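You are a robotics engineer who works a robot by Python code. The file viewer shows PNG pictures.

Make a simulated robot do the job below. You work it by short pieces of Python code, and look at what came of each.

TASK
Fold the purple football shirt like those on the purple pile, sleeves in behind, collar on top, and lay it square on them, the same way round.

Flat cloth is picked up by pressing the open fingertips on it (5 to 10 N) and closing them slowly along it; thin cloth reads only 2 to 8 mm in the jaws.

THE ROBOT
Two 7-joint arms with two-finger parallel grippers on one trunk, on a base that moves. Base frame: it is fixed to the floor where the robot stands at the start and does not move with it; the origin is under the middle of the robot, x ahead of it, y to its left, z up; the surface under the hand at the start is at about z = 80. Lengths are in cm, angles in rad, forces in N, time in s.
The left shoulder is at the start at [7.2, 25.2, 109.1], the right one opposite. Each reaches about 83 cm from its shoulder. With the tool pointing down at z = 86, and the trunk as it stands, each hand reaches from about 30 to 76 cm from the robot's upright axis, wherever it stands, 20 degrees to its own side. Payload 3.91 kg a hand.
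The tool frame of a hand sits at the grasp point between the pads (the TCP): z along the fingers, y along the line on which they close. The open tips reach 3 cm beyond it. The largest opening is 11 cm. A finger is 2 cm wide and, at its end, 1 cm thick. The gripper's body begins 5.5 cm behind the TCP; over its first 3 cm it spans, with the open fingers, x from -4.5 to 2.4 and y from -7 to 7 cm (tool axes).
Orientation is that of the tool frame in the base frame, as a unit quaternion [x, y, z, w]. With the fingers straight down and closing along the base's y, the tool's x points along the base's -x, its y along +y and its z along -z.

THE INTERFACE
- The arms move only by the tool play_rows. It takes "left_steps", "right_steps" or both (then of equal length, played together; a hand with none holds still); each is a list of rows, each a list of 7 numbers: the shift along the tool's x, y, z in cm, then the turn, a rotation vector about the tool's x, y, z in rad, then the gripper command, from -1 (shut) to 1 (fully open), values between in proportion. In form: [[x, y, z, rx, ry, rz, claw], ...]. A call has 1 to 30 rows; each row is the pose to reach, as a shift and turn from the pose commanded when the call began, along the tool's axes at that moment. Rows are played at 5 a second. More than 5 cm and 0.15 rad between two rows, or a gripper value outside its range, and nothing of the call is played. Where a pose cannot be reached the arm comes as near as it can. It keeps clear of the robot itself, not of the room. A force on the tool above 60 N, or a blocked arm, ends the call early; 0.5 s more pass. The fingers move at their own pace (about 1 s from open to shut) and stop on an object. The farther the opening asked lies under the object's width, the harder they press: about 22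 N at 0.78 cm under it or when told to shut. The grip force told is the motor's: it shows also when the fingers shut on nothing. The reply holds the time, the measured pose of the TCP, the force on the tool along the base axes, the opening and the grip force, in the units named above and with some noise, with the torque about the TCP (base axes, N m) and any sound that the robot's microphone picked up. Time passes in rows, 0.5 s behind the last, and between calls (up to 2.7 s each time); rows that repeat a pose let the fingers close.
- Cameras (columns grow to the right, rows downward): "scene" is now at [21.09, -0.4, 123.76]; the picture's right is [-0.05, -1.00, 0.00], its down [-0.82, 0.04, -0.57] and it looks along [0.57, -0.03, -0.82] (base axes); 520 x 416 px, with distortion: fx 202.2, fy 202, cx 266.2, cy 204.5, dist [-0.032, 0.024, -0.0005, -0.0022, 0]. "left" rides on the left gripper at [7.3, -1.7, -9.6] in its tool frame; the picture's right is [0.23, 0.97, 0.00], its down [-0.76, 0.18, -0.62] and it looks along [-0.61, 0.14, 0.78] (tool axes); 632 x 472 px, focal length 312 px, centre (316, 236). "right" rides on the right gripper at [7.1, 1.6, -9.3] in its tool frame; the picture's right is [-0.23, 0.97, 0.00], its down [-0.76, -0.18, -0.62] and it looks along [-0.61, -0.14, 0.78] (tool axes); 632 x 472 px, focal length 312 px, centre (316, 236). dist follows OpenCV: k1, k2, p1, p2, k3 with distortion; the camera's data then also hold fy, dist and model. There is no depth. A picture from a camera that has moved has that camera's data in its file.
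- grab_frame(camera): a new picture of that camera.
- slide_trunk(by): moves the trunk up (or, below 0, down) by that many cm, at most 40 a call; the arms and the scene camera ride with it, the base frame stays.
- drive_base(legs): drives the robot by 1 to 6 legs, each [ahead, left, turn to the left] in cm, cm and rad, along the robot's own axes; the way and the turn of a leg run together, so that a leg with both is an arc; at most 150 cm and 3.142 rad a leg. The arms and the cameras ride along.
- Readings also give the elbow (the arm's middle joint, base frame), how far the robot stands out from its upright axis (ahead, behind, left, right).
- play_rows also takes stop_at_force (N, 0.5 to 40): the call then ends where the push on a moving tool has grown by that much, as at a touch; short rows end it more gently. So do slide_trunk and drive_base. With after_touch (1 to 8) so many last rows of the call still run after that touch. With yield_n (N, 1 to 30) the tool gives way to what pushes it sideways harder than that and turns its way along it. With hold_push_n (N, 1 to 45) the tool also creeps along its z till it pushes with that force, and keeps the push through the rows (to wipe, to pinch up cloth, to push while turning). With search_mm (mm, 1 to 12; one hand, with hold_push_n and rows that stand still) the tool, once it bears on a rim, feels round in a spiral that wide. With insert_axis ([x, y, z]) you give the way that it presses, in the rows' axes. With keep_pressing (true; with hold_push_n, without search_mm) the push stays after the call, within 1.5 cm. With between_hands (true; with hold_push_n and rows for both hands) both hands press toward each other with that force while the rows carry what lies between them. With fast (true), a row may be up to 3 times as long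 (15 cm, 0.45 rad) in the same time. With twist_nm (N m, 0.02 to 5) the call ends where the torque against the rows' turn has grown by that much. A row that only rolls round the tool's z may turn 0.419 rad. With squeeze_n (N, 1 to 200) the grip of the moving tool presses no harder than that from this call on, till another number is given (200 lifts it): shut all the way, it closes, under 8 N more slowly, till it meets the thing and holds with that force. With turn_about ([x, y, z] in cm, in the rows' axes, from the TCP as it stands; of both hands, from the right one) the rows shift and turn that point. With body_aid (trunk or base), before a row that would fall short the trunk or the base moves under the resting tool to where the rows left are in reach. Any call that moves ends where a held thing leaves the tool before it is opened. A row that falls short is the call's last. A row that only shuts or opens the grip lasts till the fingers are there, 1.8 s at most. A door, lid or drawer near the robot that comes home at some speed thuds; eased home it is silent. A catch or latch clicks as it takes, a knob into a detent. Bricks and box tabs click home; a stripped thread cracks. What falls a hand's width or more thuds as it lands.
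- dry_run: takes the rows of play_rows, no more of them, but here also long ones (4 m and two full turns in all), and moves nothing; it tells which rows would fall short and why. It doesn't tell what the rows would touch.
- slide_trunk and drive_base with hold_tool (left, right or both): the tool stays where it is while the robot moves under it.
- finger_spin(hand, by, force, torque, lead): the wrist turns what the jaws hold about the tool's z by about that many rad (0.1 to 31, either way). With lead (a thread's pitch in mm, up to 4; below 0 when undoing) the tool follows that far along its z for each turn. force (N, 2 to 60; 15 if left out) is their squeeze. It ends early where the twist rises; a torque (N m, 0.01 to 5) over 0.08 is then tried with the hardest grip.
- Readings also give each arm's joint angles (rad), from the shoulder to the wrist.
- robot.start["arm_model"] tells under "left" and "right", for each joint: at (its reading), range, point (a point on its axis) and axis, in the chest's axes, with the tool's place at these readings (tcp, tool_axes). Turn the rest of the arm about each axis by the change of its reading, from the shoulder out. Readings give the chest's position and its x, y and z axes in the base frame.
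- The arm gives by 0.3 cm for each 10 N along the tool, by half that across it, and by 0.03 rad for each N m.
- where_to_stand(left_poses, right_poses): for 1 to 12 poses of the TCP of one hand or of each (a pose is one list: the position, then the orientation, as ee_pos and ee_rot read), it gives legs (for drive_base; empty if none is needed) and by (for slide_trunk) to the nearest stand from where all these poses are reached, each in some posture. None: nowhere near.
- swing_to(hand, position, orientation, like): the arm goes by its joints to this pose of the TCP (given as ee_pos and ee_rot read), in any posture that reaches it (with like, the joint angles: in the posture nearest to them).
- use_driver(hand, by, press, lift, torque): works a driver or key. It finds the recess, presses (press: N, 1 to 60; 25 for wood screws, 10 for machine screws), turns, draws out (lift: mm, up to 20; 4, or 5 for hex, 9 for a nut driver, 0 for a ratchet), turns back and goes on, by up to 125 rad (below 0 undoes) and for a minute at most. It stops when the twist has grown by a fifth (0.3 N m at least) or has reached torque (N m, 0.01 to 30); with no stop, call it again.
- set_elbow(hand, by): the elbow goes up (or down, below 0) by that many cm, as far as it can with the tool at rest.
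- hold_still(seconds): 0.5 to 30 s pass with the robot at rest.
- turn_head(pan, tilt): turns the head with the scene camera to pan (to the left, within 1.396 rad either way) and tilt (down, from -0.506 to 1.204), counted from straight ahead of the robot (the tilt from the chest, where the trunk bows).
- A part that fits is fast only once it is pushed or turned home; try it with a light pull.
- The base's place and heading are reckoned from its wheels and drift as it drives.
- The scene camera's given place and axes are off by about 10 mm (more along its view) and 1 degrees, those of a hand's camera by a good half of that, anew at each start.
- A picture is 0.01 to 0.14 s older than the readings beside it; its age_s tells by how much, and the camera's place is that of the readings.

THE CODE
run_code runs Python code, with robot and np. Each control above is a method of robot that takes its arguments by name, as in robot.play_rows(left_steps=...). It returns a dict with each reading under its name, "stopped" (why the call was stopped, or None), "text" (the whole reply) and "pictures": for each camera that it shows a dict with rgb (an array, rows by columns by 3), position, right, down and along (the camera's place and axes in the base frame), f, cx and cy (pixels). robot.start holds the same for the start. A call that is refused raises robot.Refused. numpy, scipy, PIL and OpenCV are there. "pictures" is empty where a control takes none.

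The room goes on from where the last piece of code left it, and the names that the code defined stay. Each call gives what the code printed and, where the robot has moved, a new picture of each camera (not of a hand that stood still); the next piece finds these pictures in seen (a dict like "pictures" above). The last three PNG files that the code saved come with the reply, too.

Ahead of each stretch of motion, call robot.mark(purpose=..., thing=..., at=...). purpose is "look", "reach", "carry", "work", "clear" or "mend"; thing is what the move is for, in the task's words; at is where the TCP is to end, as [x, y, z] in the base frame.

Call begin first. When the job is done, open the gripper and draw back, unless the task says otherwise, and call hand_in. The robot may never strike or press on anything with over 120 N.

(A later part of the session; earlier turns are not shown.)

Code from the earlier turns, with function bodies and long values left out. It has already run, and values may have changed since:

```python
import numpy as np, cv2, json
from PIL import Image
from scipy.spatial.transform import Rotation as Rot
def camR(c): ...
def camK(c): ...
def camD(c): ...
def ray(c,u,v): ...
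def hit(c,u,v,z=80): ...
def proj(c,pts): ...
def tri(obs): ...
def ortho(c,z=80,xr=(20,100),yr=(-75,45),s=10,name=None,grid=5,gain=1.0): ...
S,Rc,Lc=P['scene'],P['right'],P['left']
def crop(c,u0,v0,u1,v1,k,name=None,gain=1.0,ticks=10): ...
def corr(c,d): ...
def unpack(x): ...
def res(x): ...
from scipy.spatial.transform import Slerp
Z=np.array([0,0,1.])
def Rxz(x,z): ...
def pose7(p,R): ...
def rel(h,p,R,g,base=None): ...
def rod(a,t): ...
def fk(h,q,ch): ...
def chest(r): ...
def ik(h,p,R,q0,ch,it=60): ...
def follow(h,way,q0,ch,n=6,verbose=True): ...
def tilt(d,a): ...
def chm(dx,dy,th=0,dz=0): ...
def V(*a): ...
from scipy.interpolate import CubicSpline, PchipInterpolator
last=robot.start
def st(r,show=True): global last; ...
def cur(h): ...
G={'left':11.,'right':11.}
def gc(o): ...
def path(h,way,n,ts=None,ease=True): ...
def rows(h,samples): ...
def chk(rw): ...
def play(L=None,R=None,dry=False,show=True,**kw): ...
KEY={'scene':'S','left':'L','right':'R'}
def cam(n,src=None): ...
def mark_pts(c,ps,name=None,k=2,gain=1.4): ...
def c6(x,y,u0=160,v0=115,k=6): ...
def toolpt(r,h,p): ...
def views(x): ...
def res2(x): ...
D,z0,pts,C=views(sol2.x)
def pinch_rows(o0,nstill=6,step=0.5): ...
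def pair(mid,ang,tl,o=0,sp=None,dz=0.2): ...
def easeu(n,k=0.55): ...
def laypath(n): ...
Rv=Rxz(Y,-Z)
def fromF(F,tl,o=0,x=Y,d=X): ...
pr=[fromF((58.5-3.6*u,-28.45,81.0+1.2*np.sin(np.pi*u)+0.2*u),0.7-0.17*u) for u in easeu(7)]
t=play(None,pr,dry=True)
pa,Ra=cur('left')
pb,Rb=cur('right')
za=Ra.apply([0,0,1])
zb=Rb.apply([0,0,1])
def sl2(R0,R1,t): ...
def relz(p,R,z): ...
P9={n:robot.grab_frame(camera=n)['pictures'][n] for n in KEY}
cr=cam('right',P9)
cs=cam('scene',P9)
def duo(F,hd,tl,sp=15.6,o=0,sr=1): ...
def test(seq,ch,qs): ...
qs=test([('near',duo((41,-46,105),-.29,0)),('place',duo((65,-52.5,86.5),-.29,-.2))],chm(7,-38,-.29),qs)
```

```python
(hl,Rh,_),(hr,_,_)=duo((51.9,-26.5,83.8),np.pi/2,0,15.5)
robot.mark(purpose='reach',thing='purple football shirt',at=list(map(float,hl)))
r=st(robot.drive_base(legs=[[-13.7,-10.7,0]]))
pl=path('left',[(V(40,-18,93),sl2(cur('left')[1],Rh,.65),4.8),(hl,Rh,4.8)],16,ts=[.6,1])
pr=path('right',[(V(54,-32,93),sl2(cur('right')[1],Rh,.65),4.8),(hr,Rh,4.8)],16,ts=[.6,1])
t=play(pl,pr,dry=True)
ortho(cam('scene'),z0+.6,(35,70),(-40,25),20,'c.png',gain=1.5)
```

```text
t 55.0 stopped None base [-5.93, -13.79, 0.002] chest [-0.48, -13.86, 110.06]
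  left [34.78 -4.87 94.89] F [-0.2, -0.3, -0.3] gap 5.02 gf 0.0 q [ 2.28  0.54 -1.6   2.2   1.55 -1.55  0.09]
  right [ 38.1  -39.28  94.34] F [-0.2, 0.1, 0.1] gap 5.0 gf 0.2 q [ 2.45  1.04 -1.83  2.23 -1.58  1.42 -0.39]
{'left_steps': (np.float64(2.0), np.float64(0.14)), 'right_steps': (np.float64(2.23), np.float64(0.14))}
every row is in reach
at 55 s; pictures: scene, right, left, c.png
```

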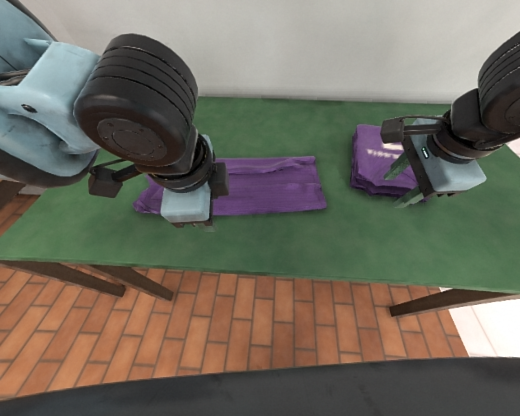

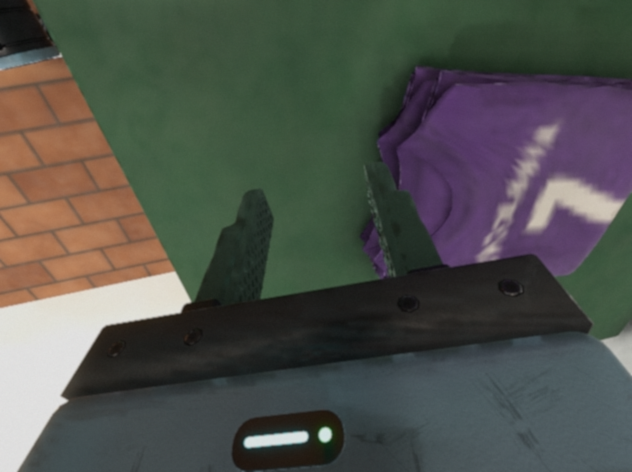

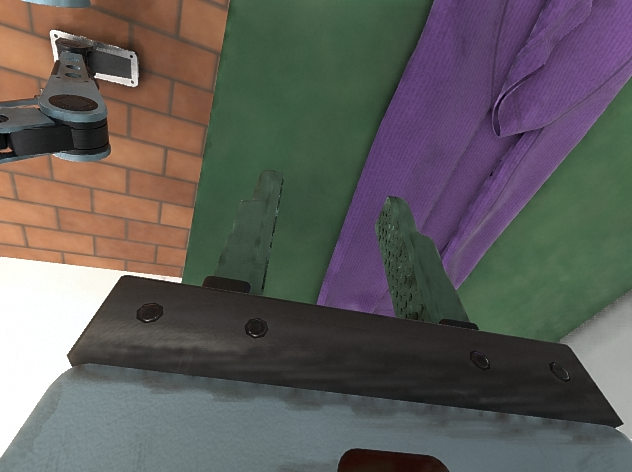

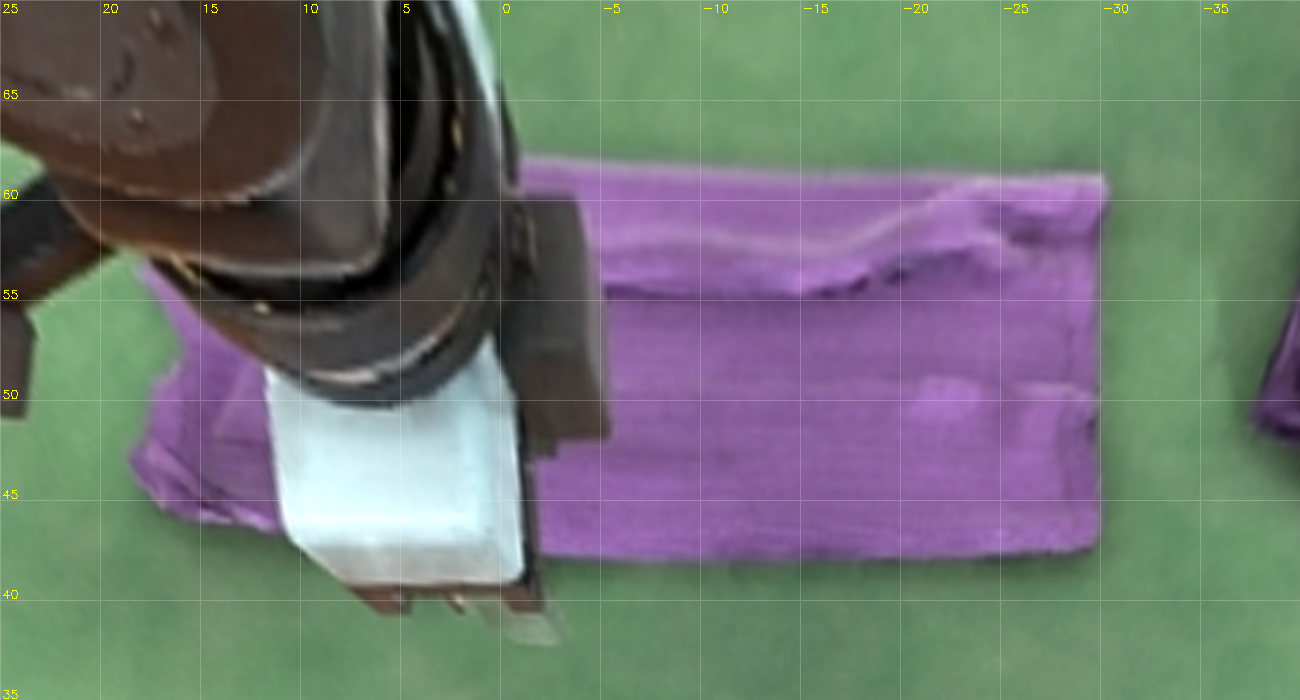

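```python
c=cam('scene',P9); pb=V(51.93,-28.47,94.38); Rb=Rot.from_matrix(camR(P9['right'])@camR(Rc).T)*Rot.from_quat(robot.start['right_ee_rot'])
im=crop(P9['scene'],360,70,520,220,7,gain=1.4)
for x in(4,6,8,10,12):
    for z in(-6,-9,-12,-15):
        u,v=proj(c,pb+Rb.apply([x,1.6,z]))[0]; q=(int((u-360+.5)*7),int((v-70+.5)*7)); cv2.circle(im,q,3,(255,255,0),-1); cv2.putText(im,f'{x},{z}',q,0,.35,(255,0,0),1)
Image.fromarray(im).save('a.png')
c=cam('scene'); pa,Ra=cur('left')
im=crop(c,60,20,260,240,5,gain=1.4)
for x in(-3,-5,-7):
    for z in(-6,-9,-12,-15,-19):
        u,v=proj(c,pa+Ra.apply([x,0,z]))[0]; q=(int((u-60+.5)*5),int((v-20+.5)*5)); cv2.circle(im,q,3,(255,255,0),-1); cv2.putText(im,f'{x},{z}',q,0,.35,(255,0,0),1)
Image.fromarray(im).save('b.png')
```

```text
at 55 s; pictures: a.png, b.png
```

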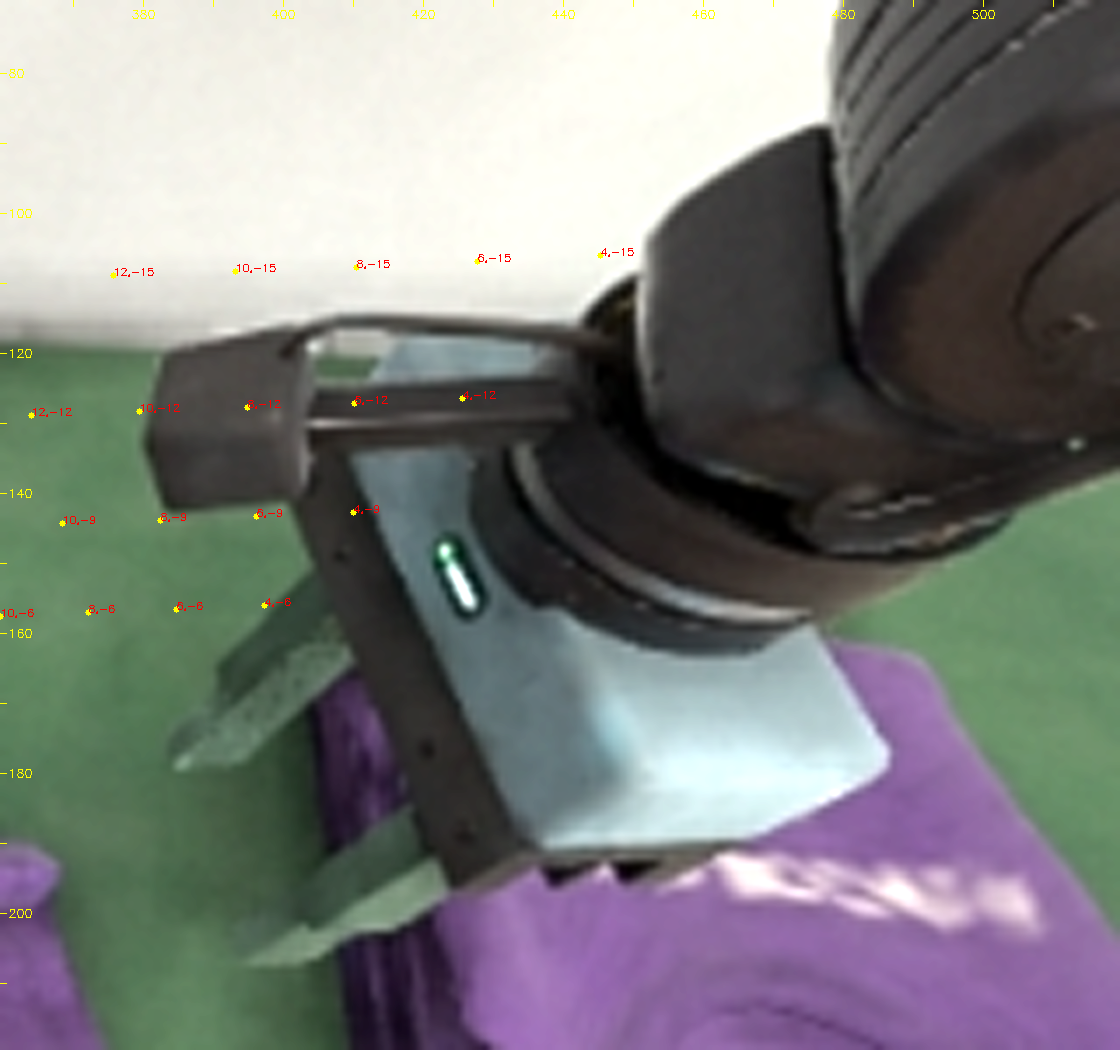

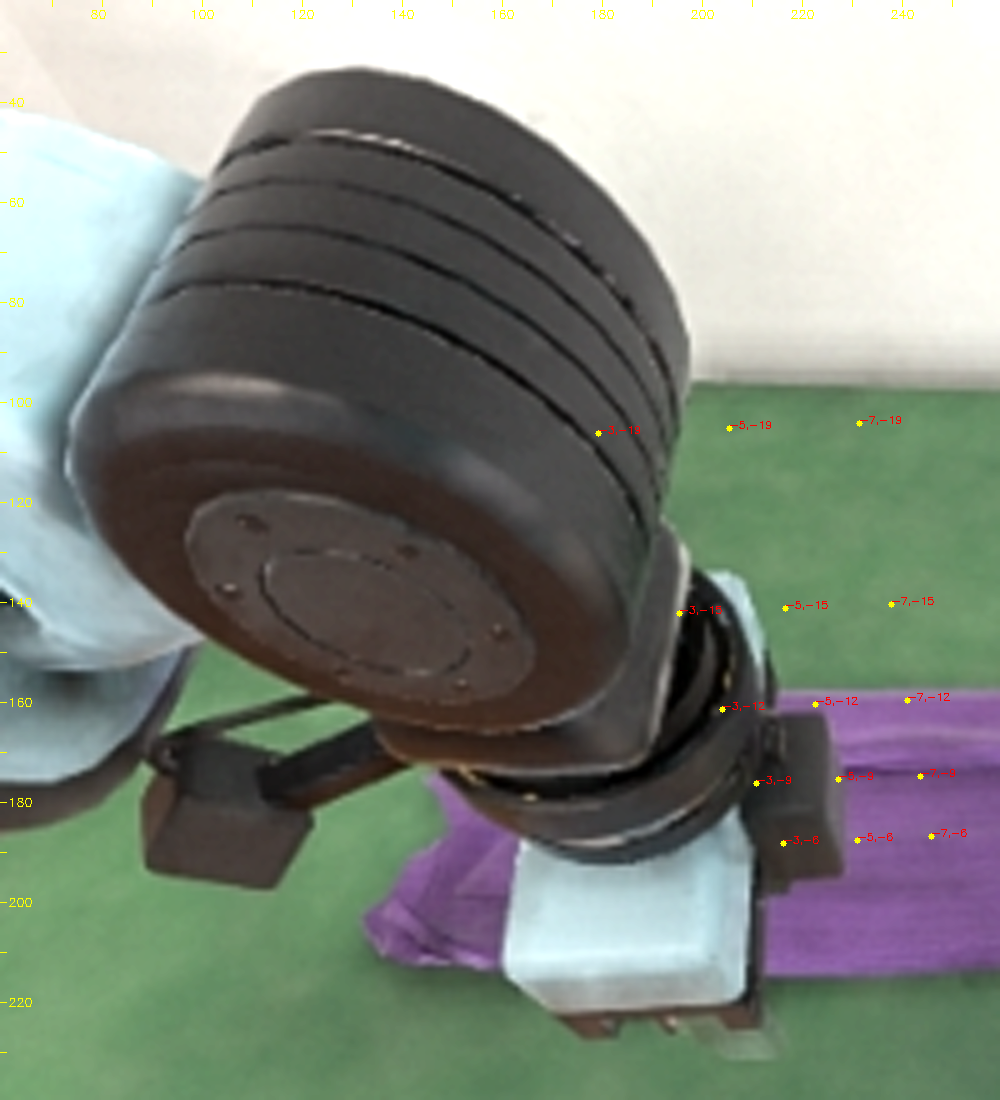

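```python
def duo(F,hd,tl,sp=15.6,o=0,lean=0.07,dz=0.0):
    d=V(np.cos(hd),np.sin(hd),0); l=V(-d[1],d[0],0); zt=tilt(d,tl); F=V(*F)
    zl=zt*np.cos(lean)-l*np.sin(lean)
    return (F+l*sp/2-3*zl+dz*Z,Rxz(l,zl),o),(F-l*sp/2-3*zt-dz*Z,Rxz(l,zt),o)
(hl,Rhl,_),(hr,Rhr,_)=duo((51.9,-26.5,83.3),np.pi/2,0)
pl=path('left',[(V(40,-18,93),sl2(cur('left')[1],Rhl,.65),4.8),(hl,Rhl,4.8)],16,ts=[.6,1])
pr=path('right',[(V(55,-32,93),sl2(cur('right')[1],Rhr,.65),4.8),(hr,Rhr,4.8)],16,ts=[.6,1])
t=play(pl,pr,dry=True)
if 'every row' in t:
    r=play(pl,pr)
    P10={n:robot.grab_frame(camera=n)['pictures'][n] for n in KEY}
    Image.fromarray(np.hstack([ortho(cam('left',P10),80.4,(38,66),(-36,-14),26,gain=1.6),ortho(cam('right',P10),80.4,(38,66),(-36,-14),26,gain=2.0)])).save('a.png')
    ortho(cam('scene',P10),z0+.6,(35,70),(-40,25),20,'c.png',gain=1.5)
```

```text
{'left_steps': (np.float64(2.02), np.float64(0.139)), 'right_steps': (np.float64(2.36), np.float64(0.14))}
every row is in reach
t 58.8 stopped None base [-5.96, -13.81, 0.002] chest [-0.49, -13.86, 110.1]
  left [ 43.86 -26.53  86.27] F [-0.3, -0.1, -0.1] gap 4.7 gf 0.1 q [ 2.08 -0.17 -1.67  1.21  1.52 -1.46  1.38]
  right [ 59.66 -26.49  86.27] F [0.0, -0.1, 0.2] gap 5.0 gf 0.0 q [ 2.12  0.22 -1.76  0.92 -1.45  1.44 -2.45]
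at 59 s; pictures: scene, right, left, a.png, c.png
```

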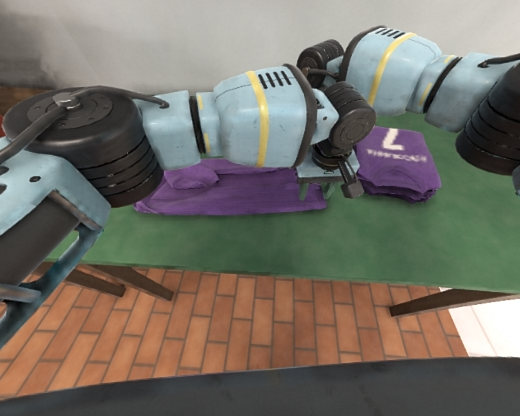

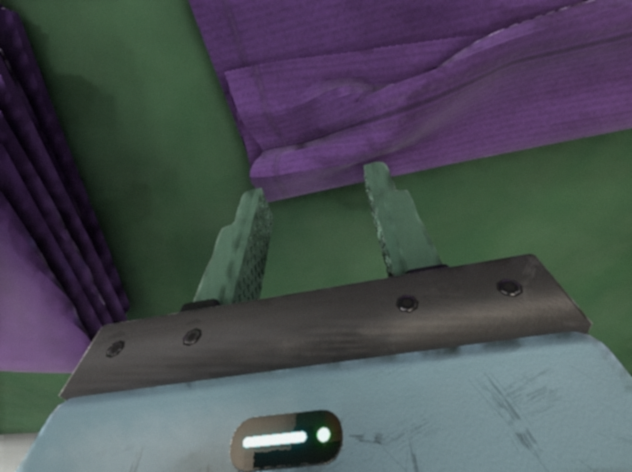

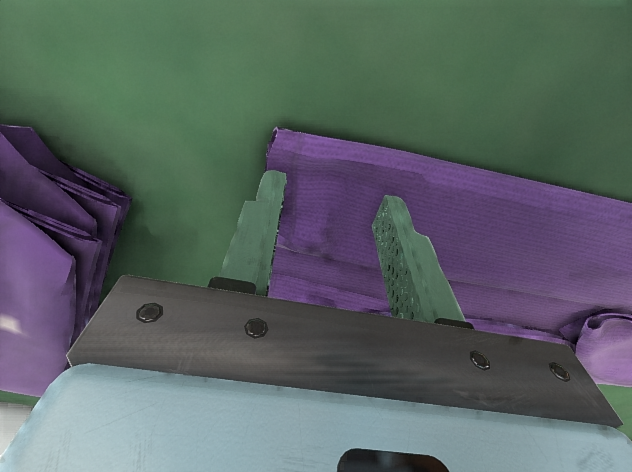

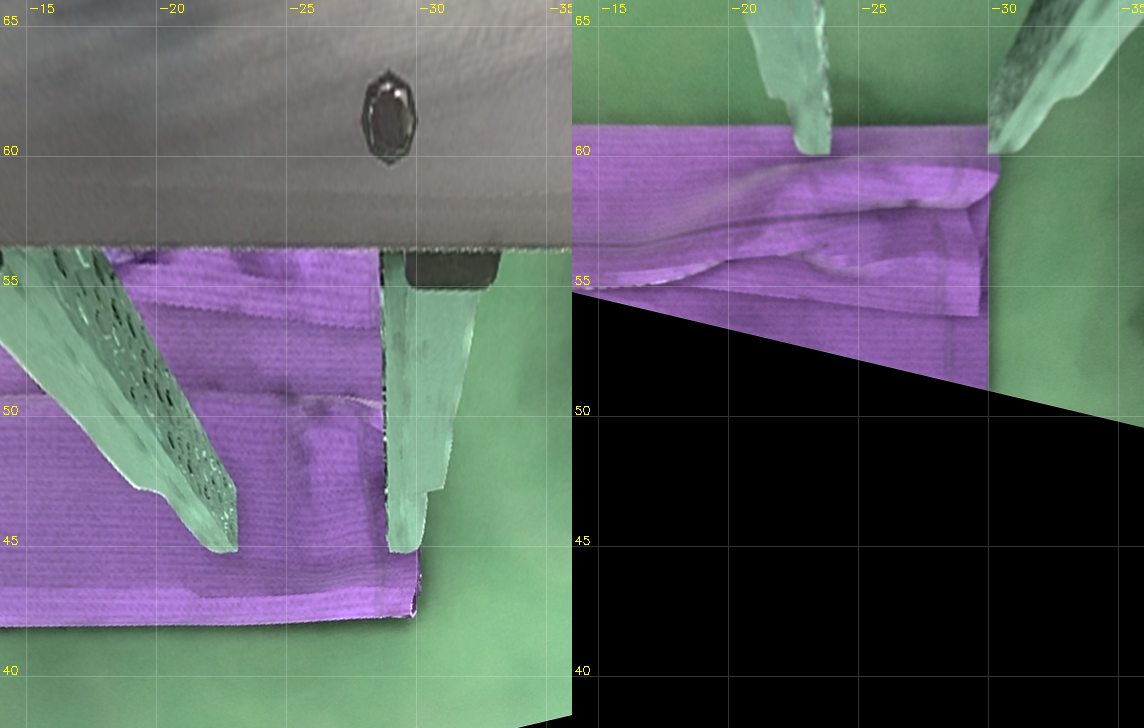

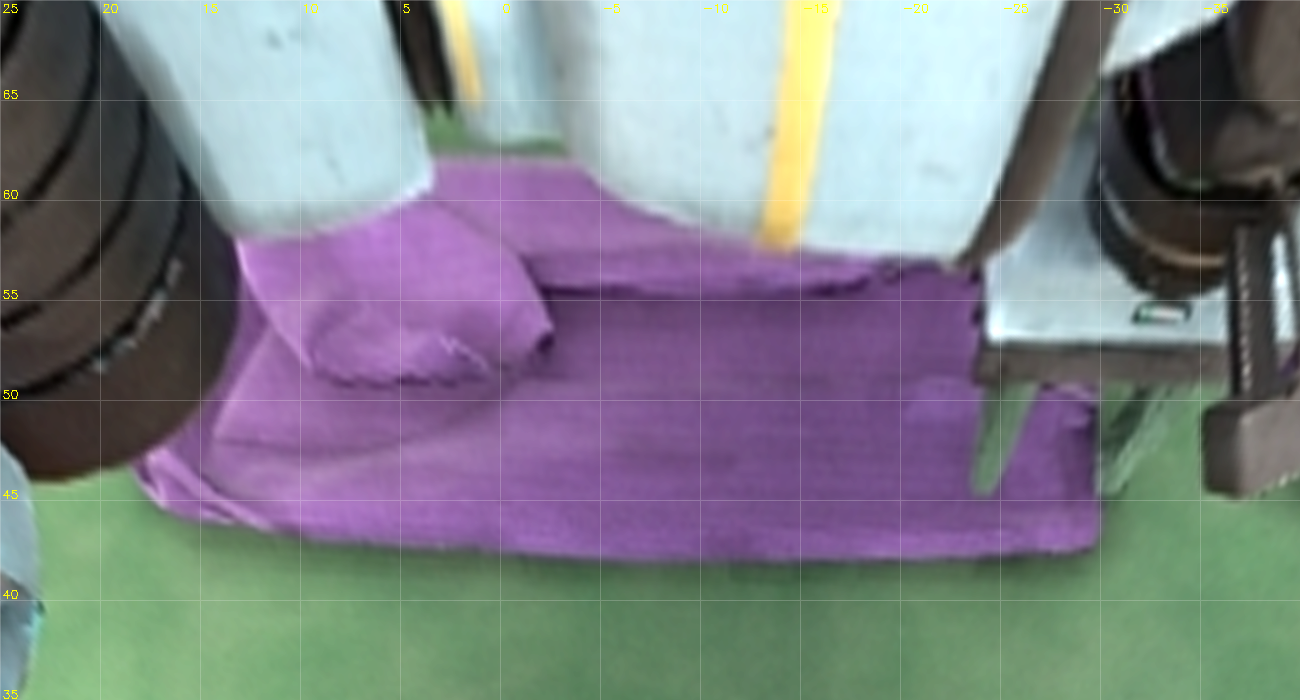

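```python
a=cur('left')[0]+V(0.1,0.2,0); a[2]=83.9; b=cur('right')[0]+V(-0.1,0.3,0); b[2]=83.7
robot.mark(purpose='reach',thing='purple football shirt',at=list(map(float,a)))
r=play(path('left',[(a,Rhl,4.8)],4),path('right',[(b,Rhr,4.8)],4),show=False)
def closing(o0,n0=5):
    k=int((o0-0.8)//0.7); ops=[o0]*n0
    for o in np.linspace(o0,0.9,k+1)[1:]: ops+=[o,o]
    return ops+[0,0,0,0]
ops=closing(4.8); print(ops)
rw=[[0,0,0,0,0,0,gc(o)] for o in ops]
r=st(robot.play_rows(left_steps=rw,right_steps=rw,hold_push_n=8)); G['left']=G['right']=0
P11={n:robot.grab_frame(camera=n)['pictures'][n] for n in KEY}
crop(P11['left'],200,60,500,300,4,'a.png',1.7); crop(P11['right'],170,0,470,260,4,'b.png',2.0)
```

```text
[4.8, 4.8, 4.8, 4.8, 4.8, np.float64(4.02), np.float64(4.02), np.float64(3.2399999999999998), np.float64(3.2399999999999998), np.float64(2.46), np.float64(2.46), np.float64(1.6799999999999997), np.float64(1.6799999999999997), np.float64(0.9), np.float64(0.9), 0, 0, 0, 0]
t 70.2 stopped None base [-5.96, -13.81, 0.002] chest [-0.59, -13.85, 110.12]
  left [ 43.98 -26.36  83.4 ] F [0.3, -1.0, 7.1] gap 0.8 gf 21.0 q [ 2.02 -0.16 -1.69  1.19  1.48 -1.42  1.37]
  right [ 59.6  -26.15  82.92] F [0.2, 0.8, 7.5] gap 0.88 gf 4.4 q [ 2.06  0.21 -1.77  0.91 -1.48  1.38 -2.45]
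at 70 s; pictures: scene, right, left, a.png, b.png
```

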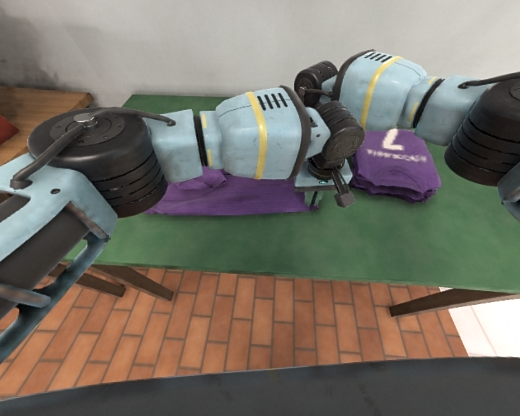

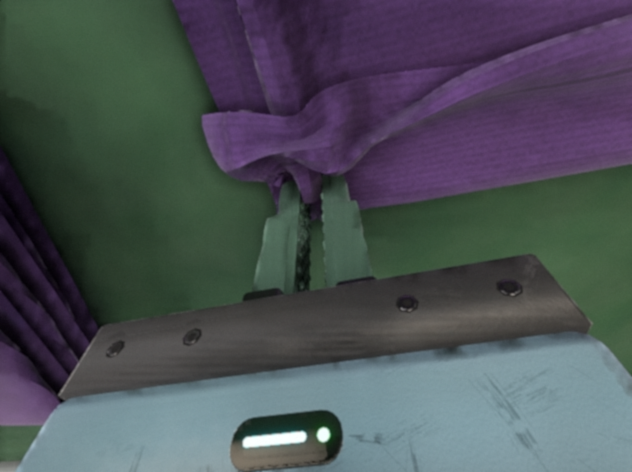

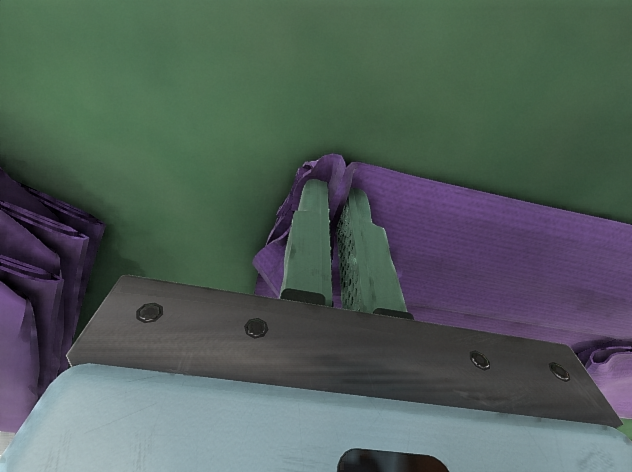

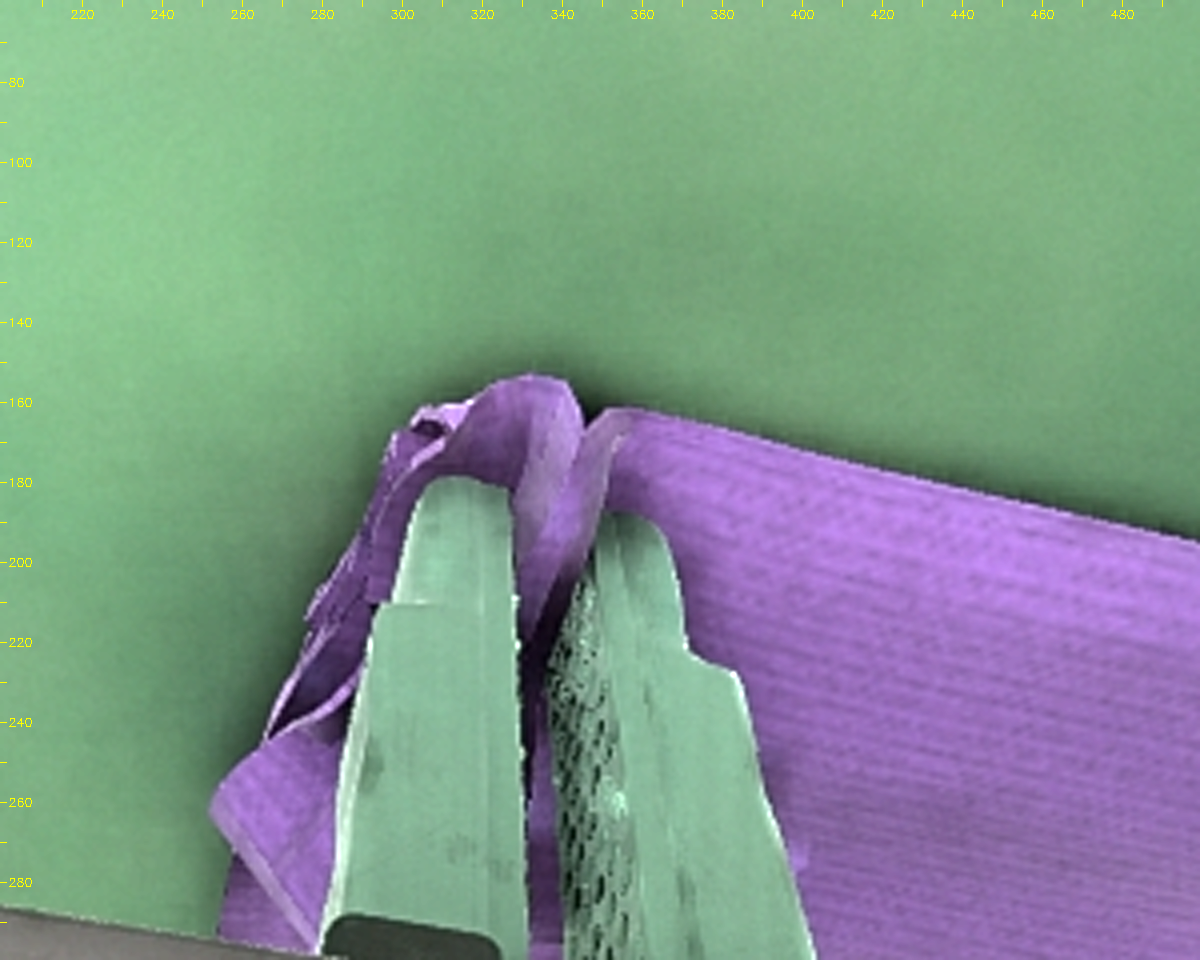

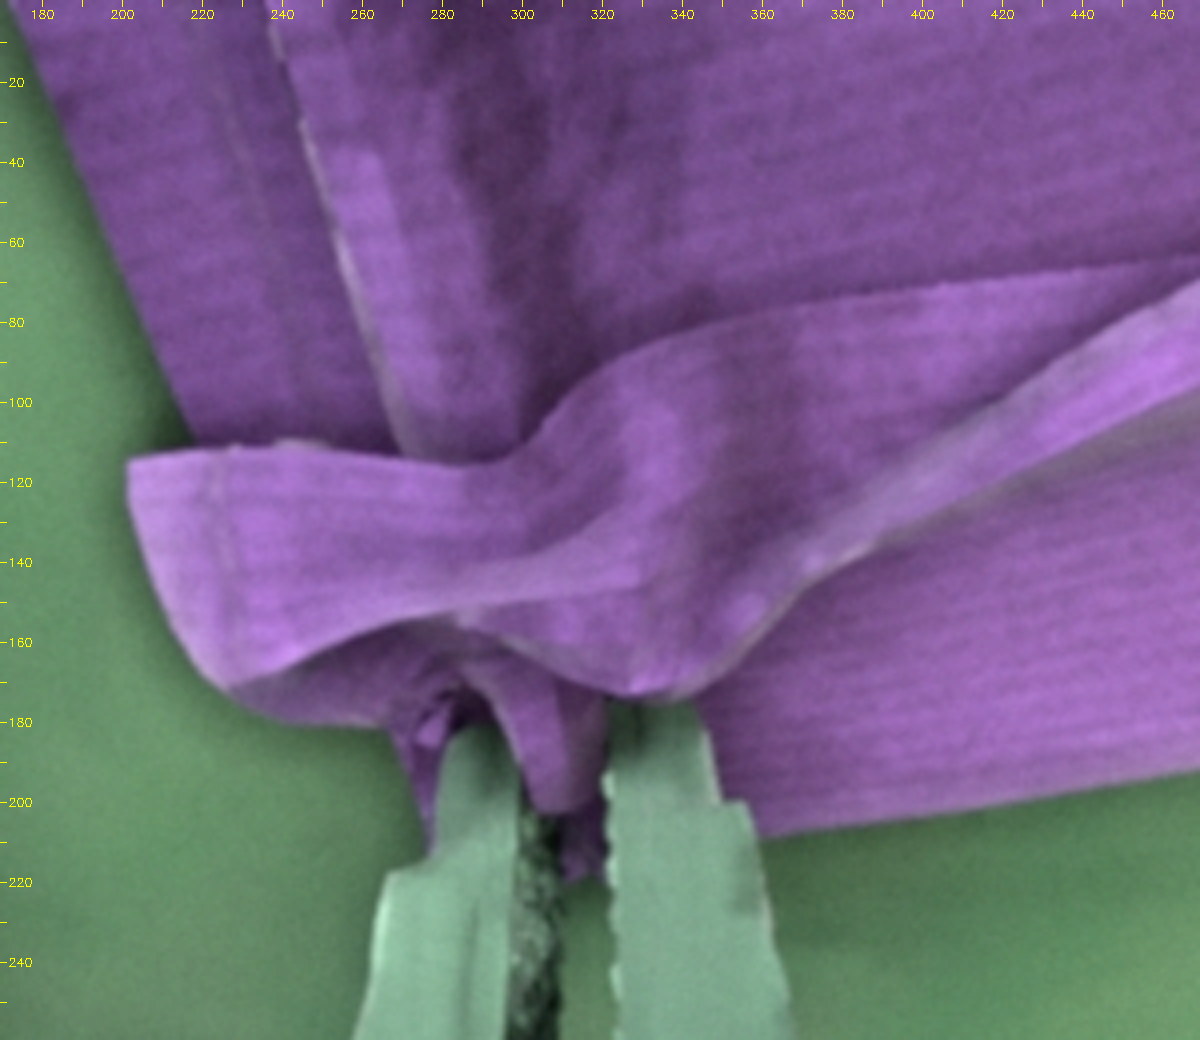

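```python
robot.mark(purpose='mend',thing='purple football shirt',at=list(map(float,cur('right')[0])))
r=st(robot.play_rows(right_steps=[[0,0,0,0,0,0,gc(o)] for o in(1.6,0,0,0)],hold_push_n=7))
mF=(cur('left')[0]+cur('left')[1].apply([0,0,3])+cur('right')[0]+cur('right')[1].apply([0,0,3]))/2
dv=(cur('left')[0]+cur('left')[1].apply([0,0,3]))-(cur('right')[0]+cur('right')[1].apply([0,0,3])); print(mF,dv)
sp=float(np.linalg.norm(dv[:2])); hd0=float(np.arctan2(-dv[0],dv[1]))
W=np.array([(*mF,hd0,0),(51.7,-24,90,hd0,0),(50,-19,104,1.45,0.05),(47,-15,117,1.2,0.2),(42,-13.5,126.5,0.85,0.3),(33,-13.5,127,0.3,0.2),(25.6,-13.5,126.5,-0.1,0.1)])
d=np.linalg.norm(np.diff(W[:,:3],axis=0),axis=1)+12*abs(np.diff(W[:,3])); tt=np.r_[0,np.cumsum(d)]/d.sum(); f=PchipInterpolator(tt,W)
up=[duo(w[:3],w[3],w[4],sp,dz=0.2) for w in f(np.clip(easeu(30,0.4),0,1))]
t=play([a for a,b in up],[b for a,b in up],dry=True)
```

```text
t 76.3 stopped None base [-5.96, -13.81, 0.002] chest [-0.59, -13.87, 110.12]
  left [ 43.98 -26.36  83.39] F [0.1, -1.0, 7.4] gap 0.8 gf 21.3 q [ 2.02 -0.16 -1.69  1.19  1.48 -1.42  1.37]
  right [ 59.57 -26.17  82.91] F [0.0, -0.8, 7.1] gap 0.8 gf 4.9 q [ 2.06  0.21 -1.77  0.91 -1.48  1.38 -2.45]
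[ 51.89 -26.28  80.15] [-15.4   -0.23   0.49]
{'left_steps': (np.float64(3.13), np.float64(0.117)), 'right_steps': (np.float64(3.18), np.float64(0.117))}
left hand would fall short: row 16, 17, 18, 19, 20 (row 16: the arm would meet the robot's body; short by 2.9 cm and 0.07 rad; the last pose is in reach with the trunk moved by 15.0 cm; with body_aid the robot looks for a place from which the rows are in reach)
right hand would fall short: row 18, 25, 26, 27, 28, 29, 30 (row 18: the arm would meet the other arm; short by 2.6 cm and 0.07 rad; no clear posture reaches the last pose from here; it does with the base 0.0 cm ahead and 10.0 to the left and the trunk moved by 15.0; with body_aid the robot looks for a place from which the rows are in reach)
at 76 s; pictures: scene
```

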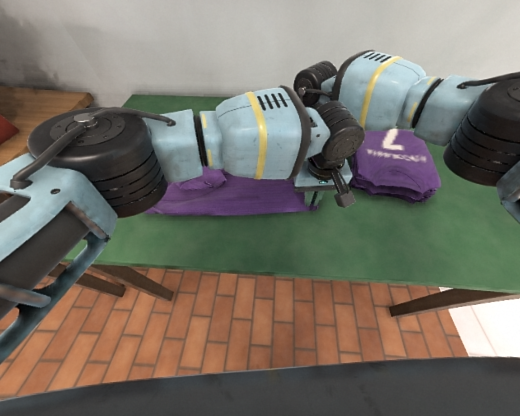

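```python
def mk(W,n=30,k=0.4,lean=0.07,dz=0.2):
    W=np.array(W); d=np.linalg.norm(np.diff(W[:,:3],axis=0),axis=1)+14*abs(np.diff(W[:,3])); tt=np.r_[0,np.cumsum(d)]/d.sum(); f=PchipInterpolator(tt,W)
    q=[duo(w[:3],w[3],w[4],sp,dz=dz,lean=lean) for w in f(np.clip(easeu(n,k),0,1))]
    return [a for a,b in q],[b for a,b in q]
cands={
'A':[(*mF,hd0,0),(51.7,-23,90,1.5,0),(50,-17,103,1.1,0.1),(48,-13.5,116,0.6,0.3),(45,-13.5,125,0.15,0.4),(42,-13.5,126.5,-0.1,0.35)],
'B':[(*mF,hd0,0),(51.7,-23,90,1.5,0),(50,-17,103,1.1,0.1),(47,-13.5,116,0.6,0.2),(42,-13.5,125,0.15,0.2),(36,-13.5,126.5,-0.1,0.1)],
'C':[(*mF,hd0,0),(51.7,-23,90,1.5,0),(51,-17,103,1.0,0.2),(50,-13.5,116,0.4,0.5),(49,-13.5,126.5,-0.1,0.65)]}
for k,W in cands.items():
    print(k); t=play(*mk(W),dry=True)
```

```text
A
{'left_steps': (np.float64(2.26), np.float64(0.082)), 'right_steps': (np.float64(2.07), np.float64(0.082))}
every row is in reach
B
{'left_steps': (np.float64(2.37), np.float64(0.08)), 'right_steps': (np.float64(2.31), np.float64(0.08))}
every row is in reach
C
{'left_steps': (np.float64(2.08), np.float64(0.092)), 'right_steps': (np.float64(1.85), np.float64(0.092))}
every row is in reach
at 76 s; pictures: scene
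```

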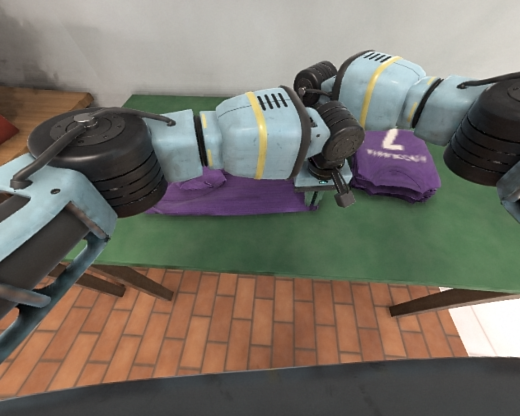

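```python
pl,pr=mk(cands['B'])
robot.mark(purpose='work',thing='purple football shirt',at=list(map(float,pl[-1][0])))
r=play(pl,pr)
P12={n:robot.grab_frame(camera=n)['pictures'][n] for n in KEY}
crop(P12['scene'],150,60,380,290,5,'c.png',1.5)
crop(P12['left'],130,0,480,280,4,'a.png',1.6)
```

```text
t 82.8 stopped None base [-5.96, -13.81, 0.002] chest [-0.46, -13.85, 110.01]
  left [ 36.55  -5.87 129.41] F [0.0, -0.7, -0.7] gap 0.65 gf 17.6 q [ 2.82  0.32 -1.33  1.33  2.14 -2.02 -0.42]
  right [ 35.26 -21.1  128.99] F [0.0, 0.3, 0.1] gap 0.69 gf 2.6 q [ 2.97  0.3  -1.55  1.36 -0.88  1.95 -0.28]
at 85 s; pictures: scene, right, left, c.png, a.png
```

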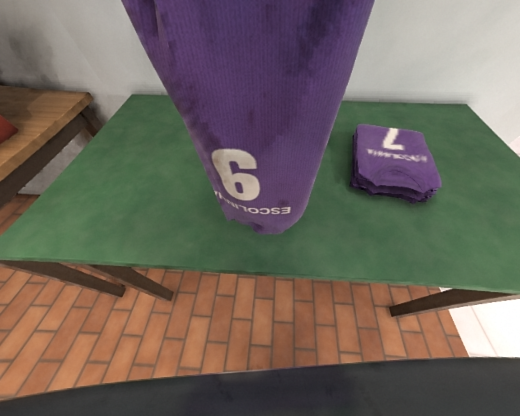

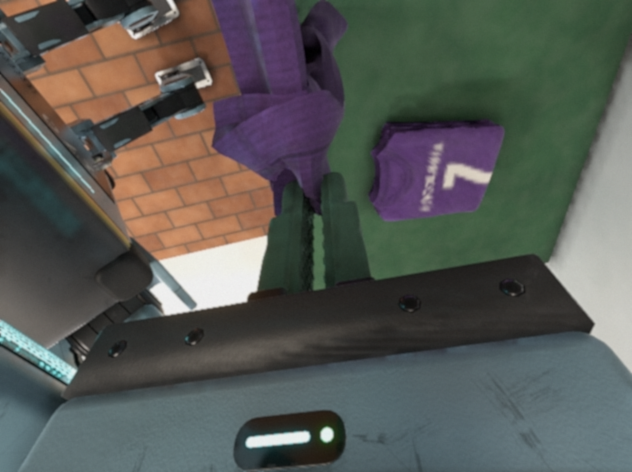

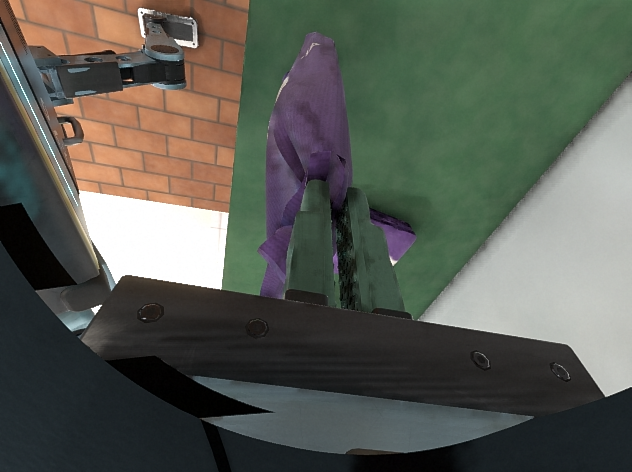

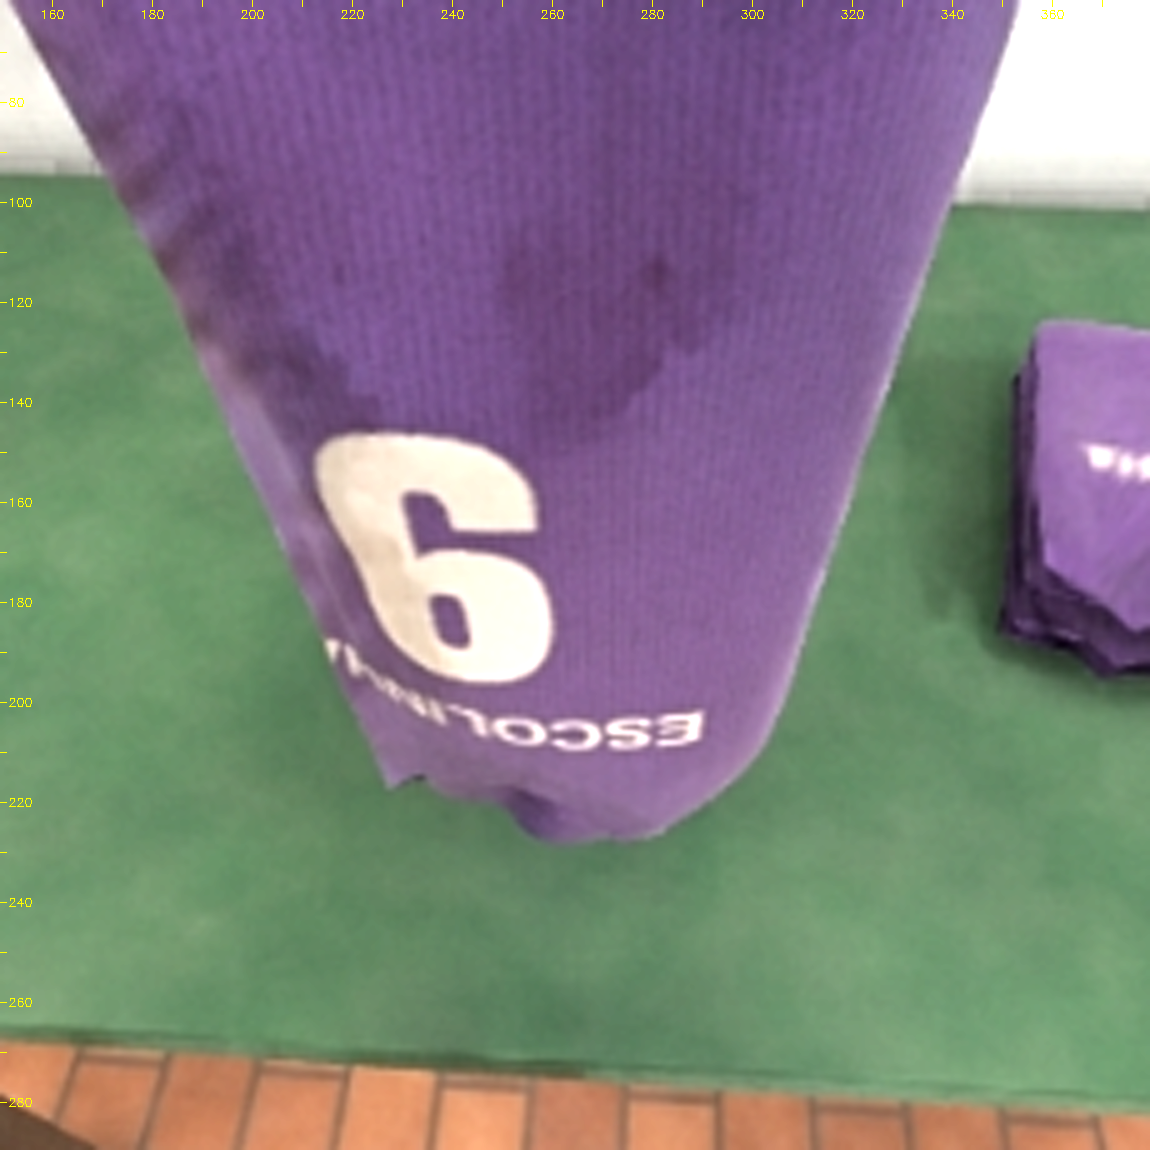

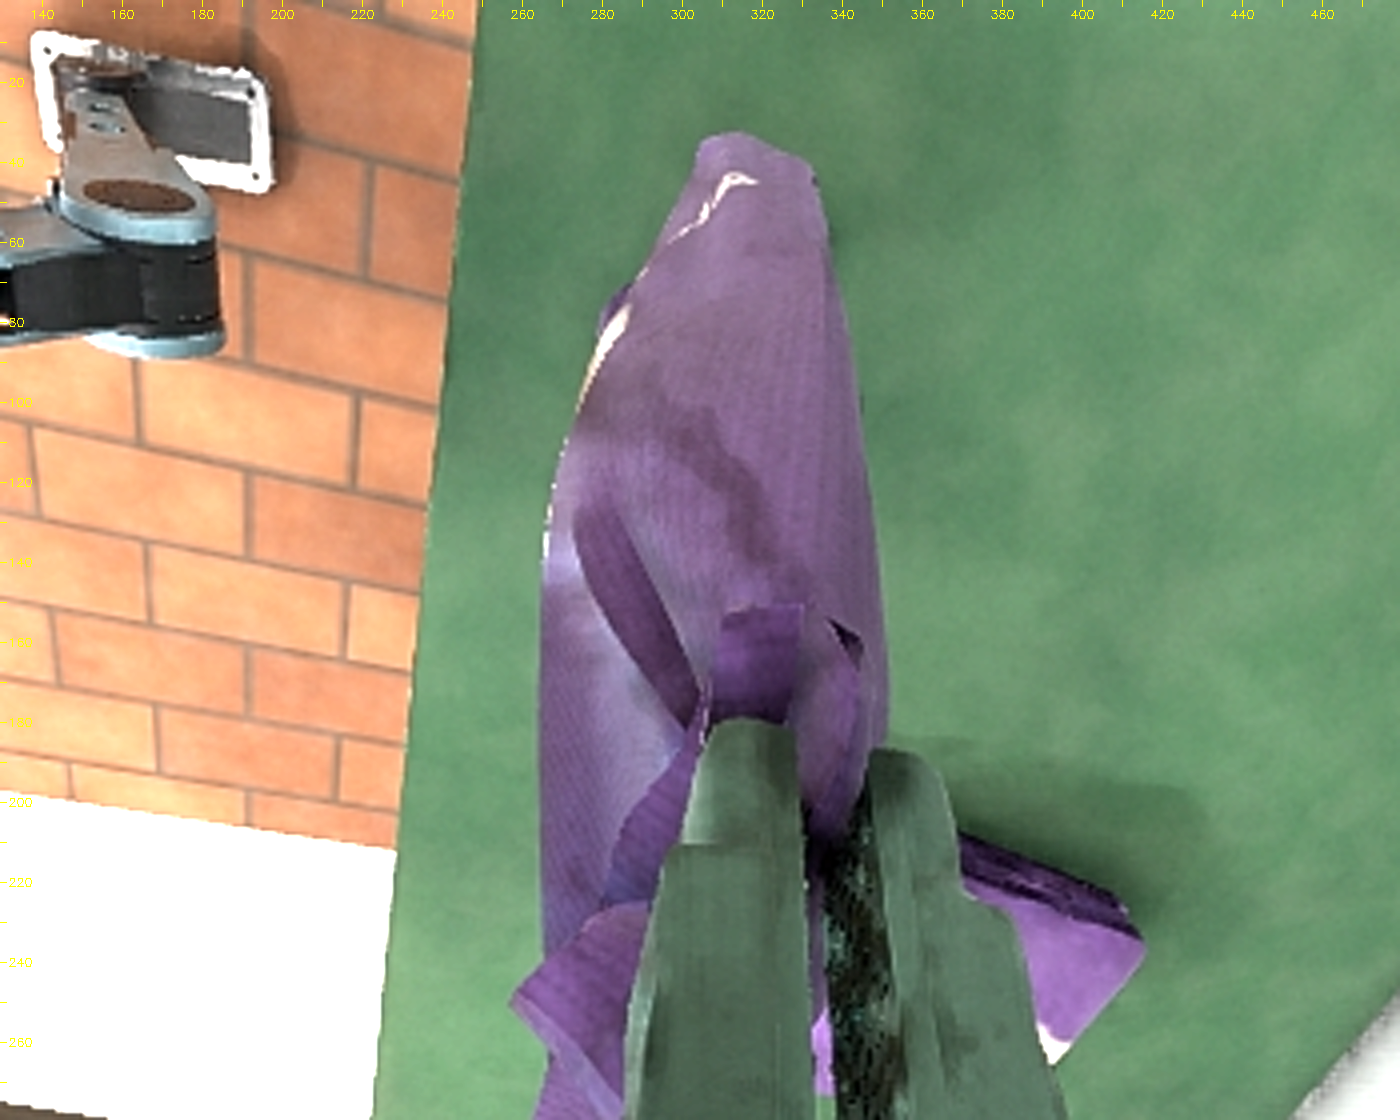

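```python
cs,cl,cr=cam('scene',P12),cam('left',P12),cam('right',P12)
print('A end',tri([(cs,215,188.5),(cl,318,44.5)]))
print('A/H',tri([(cs,221,192),(cl,308,49)]))
print('9 left top',tri([(cs,227,188),(cl,286,77)]))
for n,uv,z in [('E',(290,203),None),('tipL',(227,217),0),('low',(262,228),0),('lowR',(283,226),0),('9bot',(235,147),0),('edgeR',(303,208),0)]:
    d=ray(cs,*uv); print(n,[ (cs['position']+d*(x-cs['position'][0])/d[0]).round(1) for x in(33,36,39,42)])
crop(P12['right'],190,0,400,230,5,'b.png',2.0)
crop(P12['scene'],200,170,320,240,10,'c.png',1.6)
```

```text
A end (array([38.77, -5.99, 94.6 ]), [0.00042581348527660567, 0.0004258134852769602])
A/H (array([37.76, -6.86, 94.57]), [0.27734507734658237, 0.27734507734658814])
9 left top (array([35.07, -8.92, 98.97]), [0.08656744219634425, 0.08656744219634992])
E [array([ 33. , -18.1,  97.4]), array([ 36. , -18.9,  93. ]), array([ 39. , -19.6,  88.6]), array([ 42. , -20.4,  84.3])]
tipL [array([33. , -8.3, 94.4]), array([36. , -7.3, 89.4]), array([39. , -6.4, 84.5]), array([42. , -5.4, 79.6])]
low [array([ 33. , -13.8,  90. ]), array([ 36. , -13.8,  84.3]), array([ 39. , -13.8,  78.6]), array([ 42. , -13.8,  72.9])]
lowR [array([ 33. , -17.5,  90.3]), array([ 36. , -18.2,  84.7]), array([ 39. , -18.8,  79.1]), array([ 42. , -19.5,  73.4])]
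9bot [array([ 33. , -11.4, 108.1]), array([ 36. , -11. , 105.6]), array([ 39. , -10.6, 103.2]), array([ 42. , -10.2, 100.7])]
edgeR [array([ 33. , -20.3,  95.8]), array([ 36. , -21.4,  91.2]), array([ 39. , -22.6,  86.5]), array([ 42. , -23.7,  81.9])]
at 85 s; pictures: b.png, c.png
```

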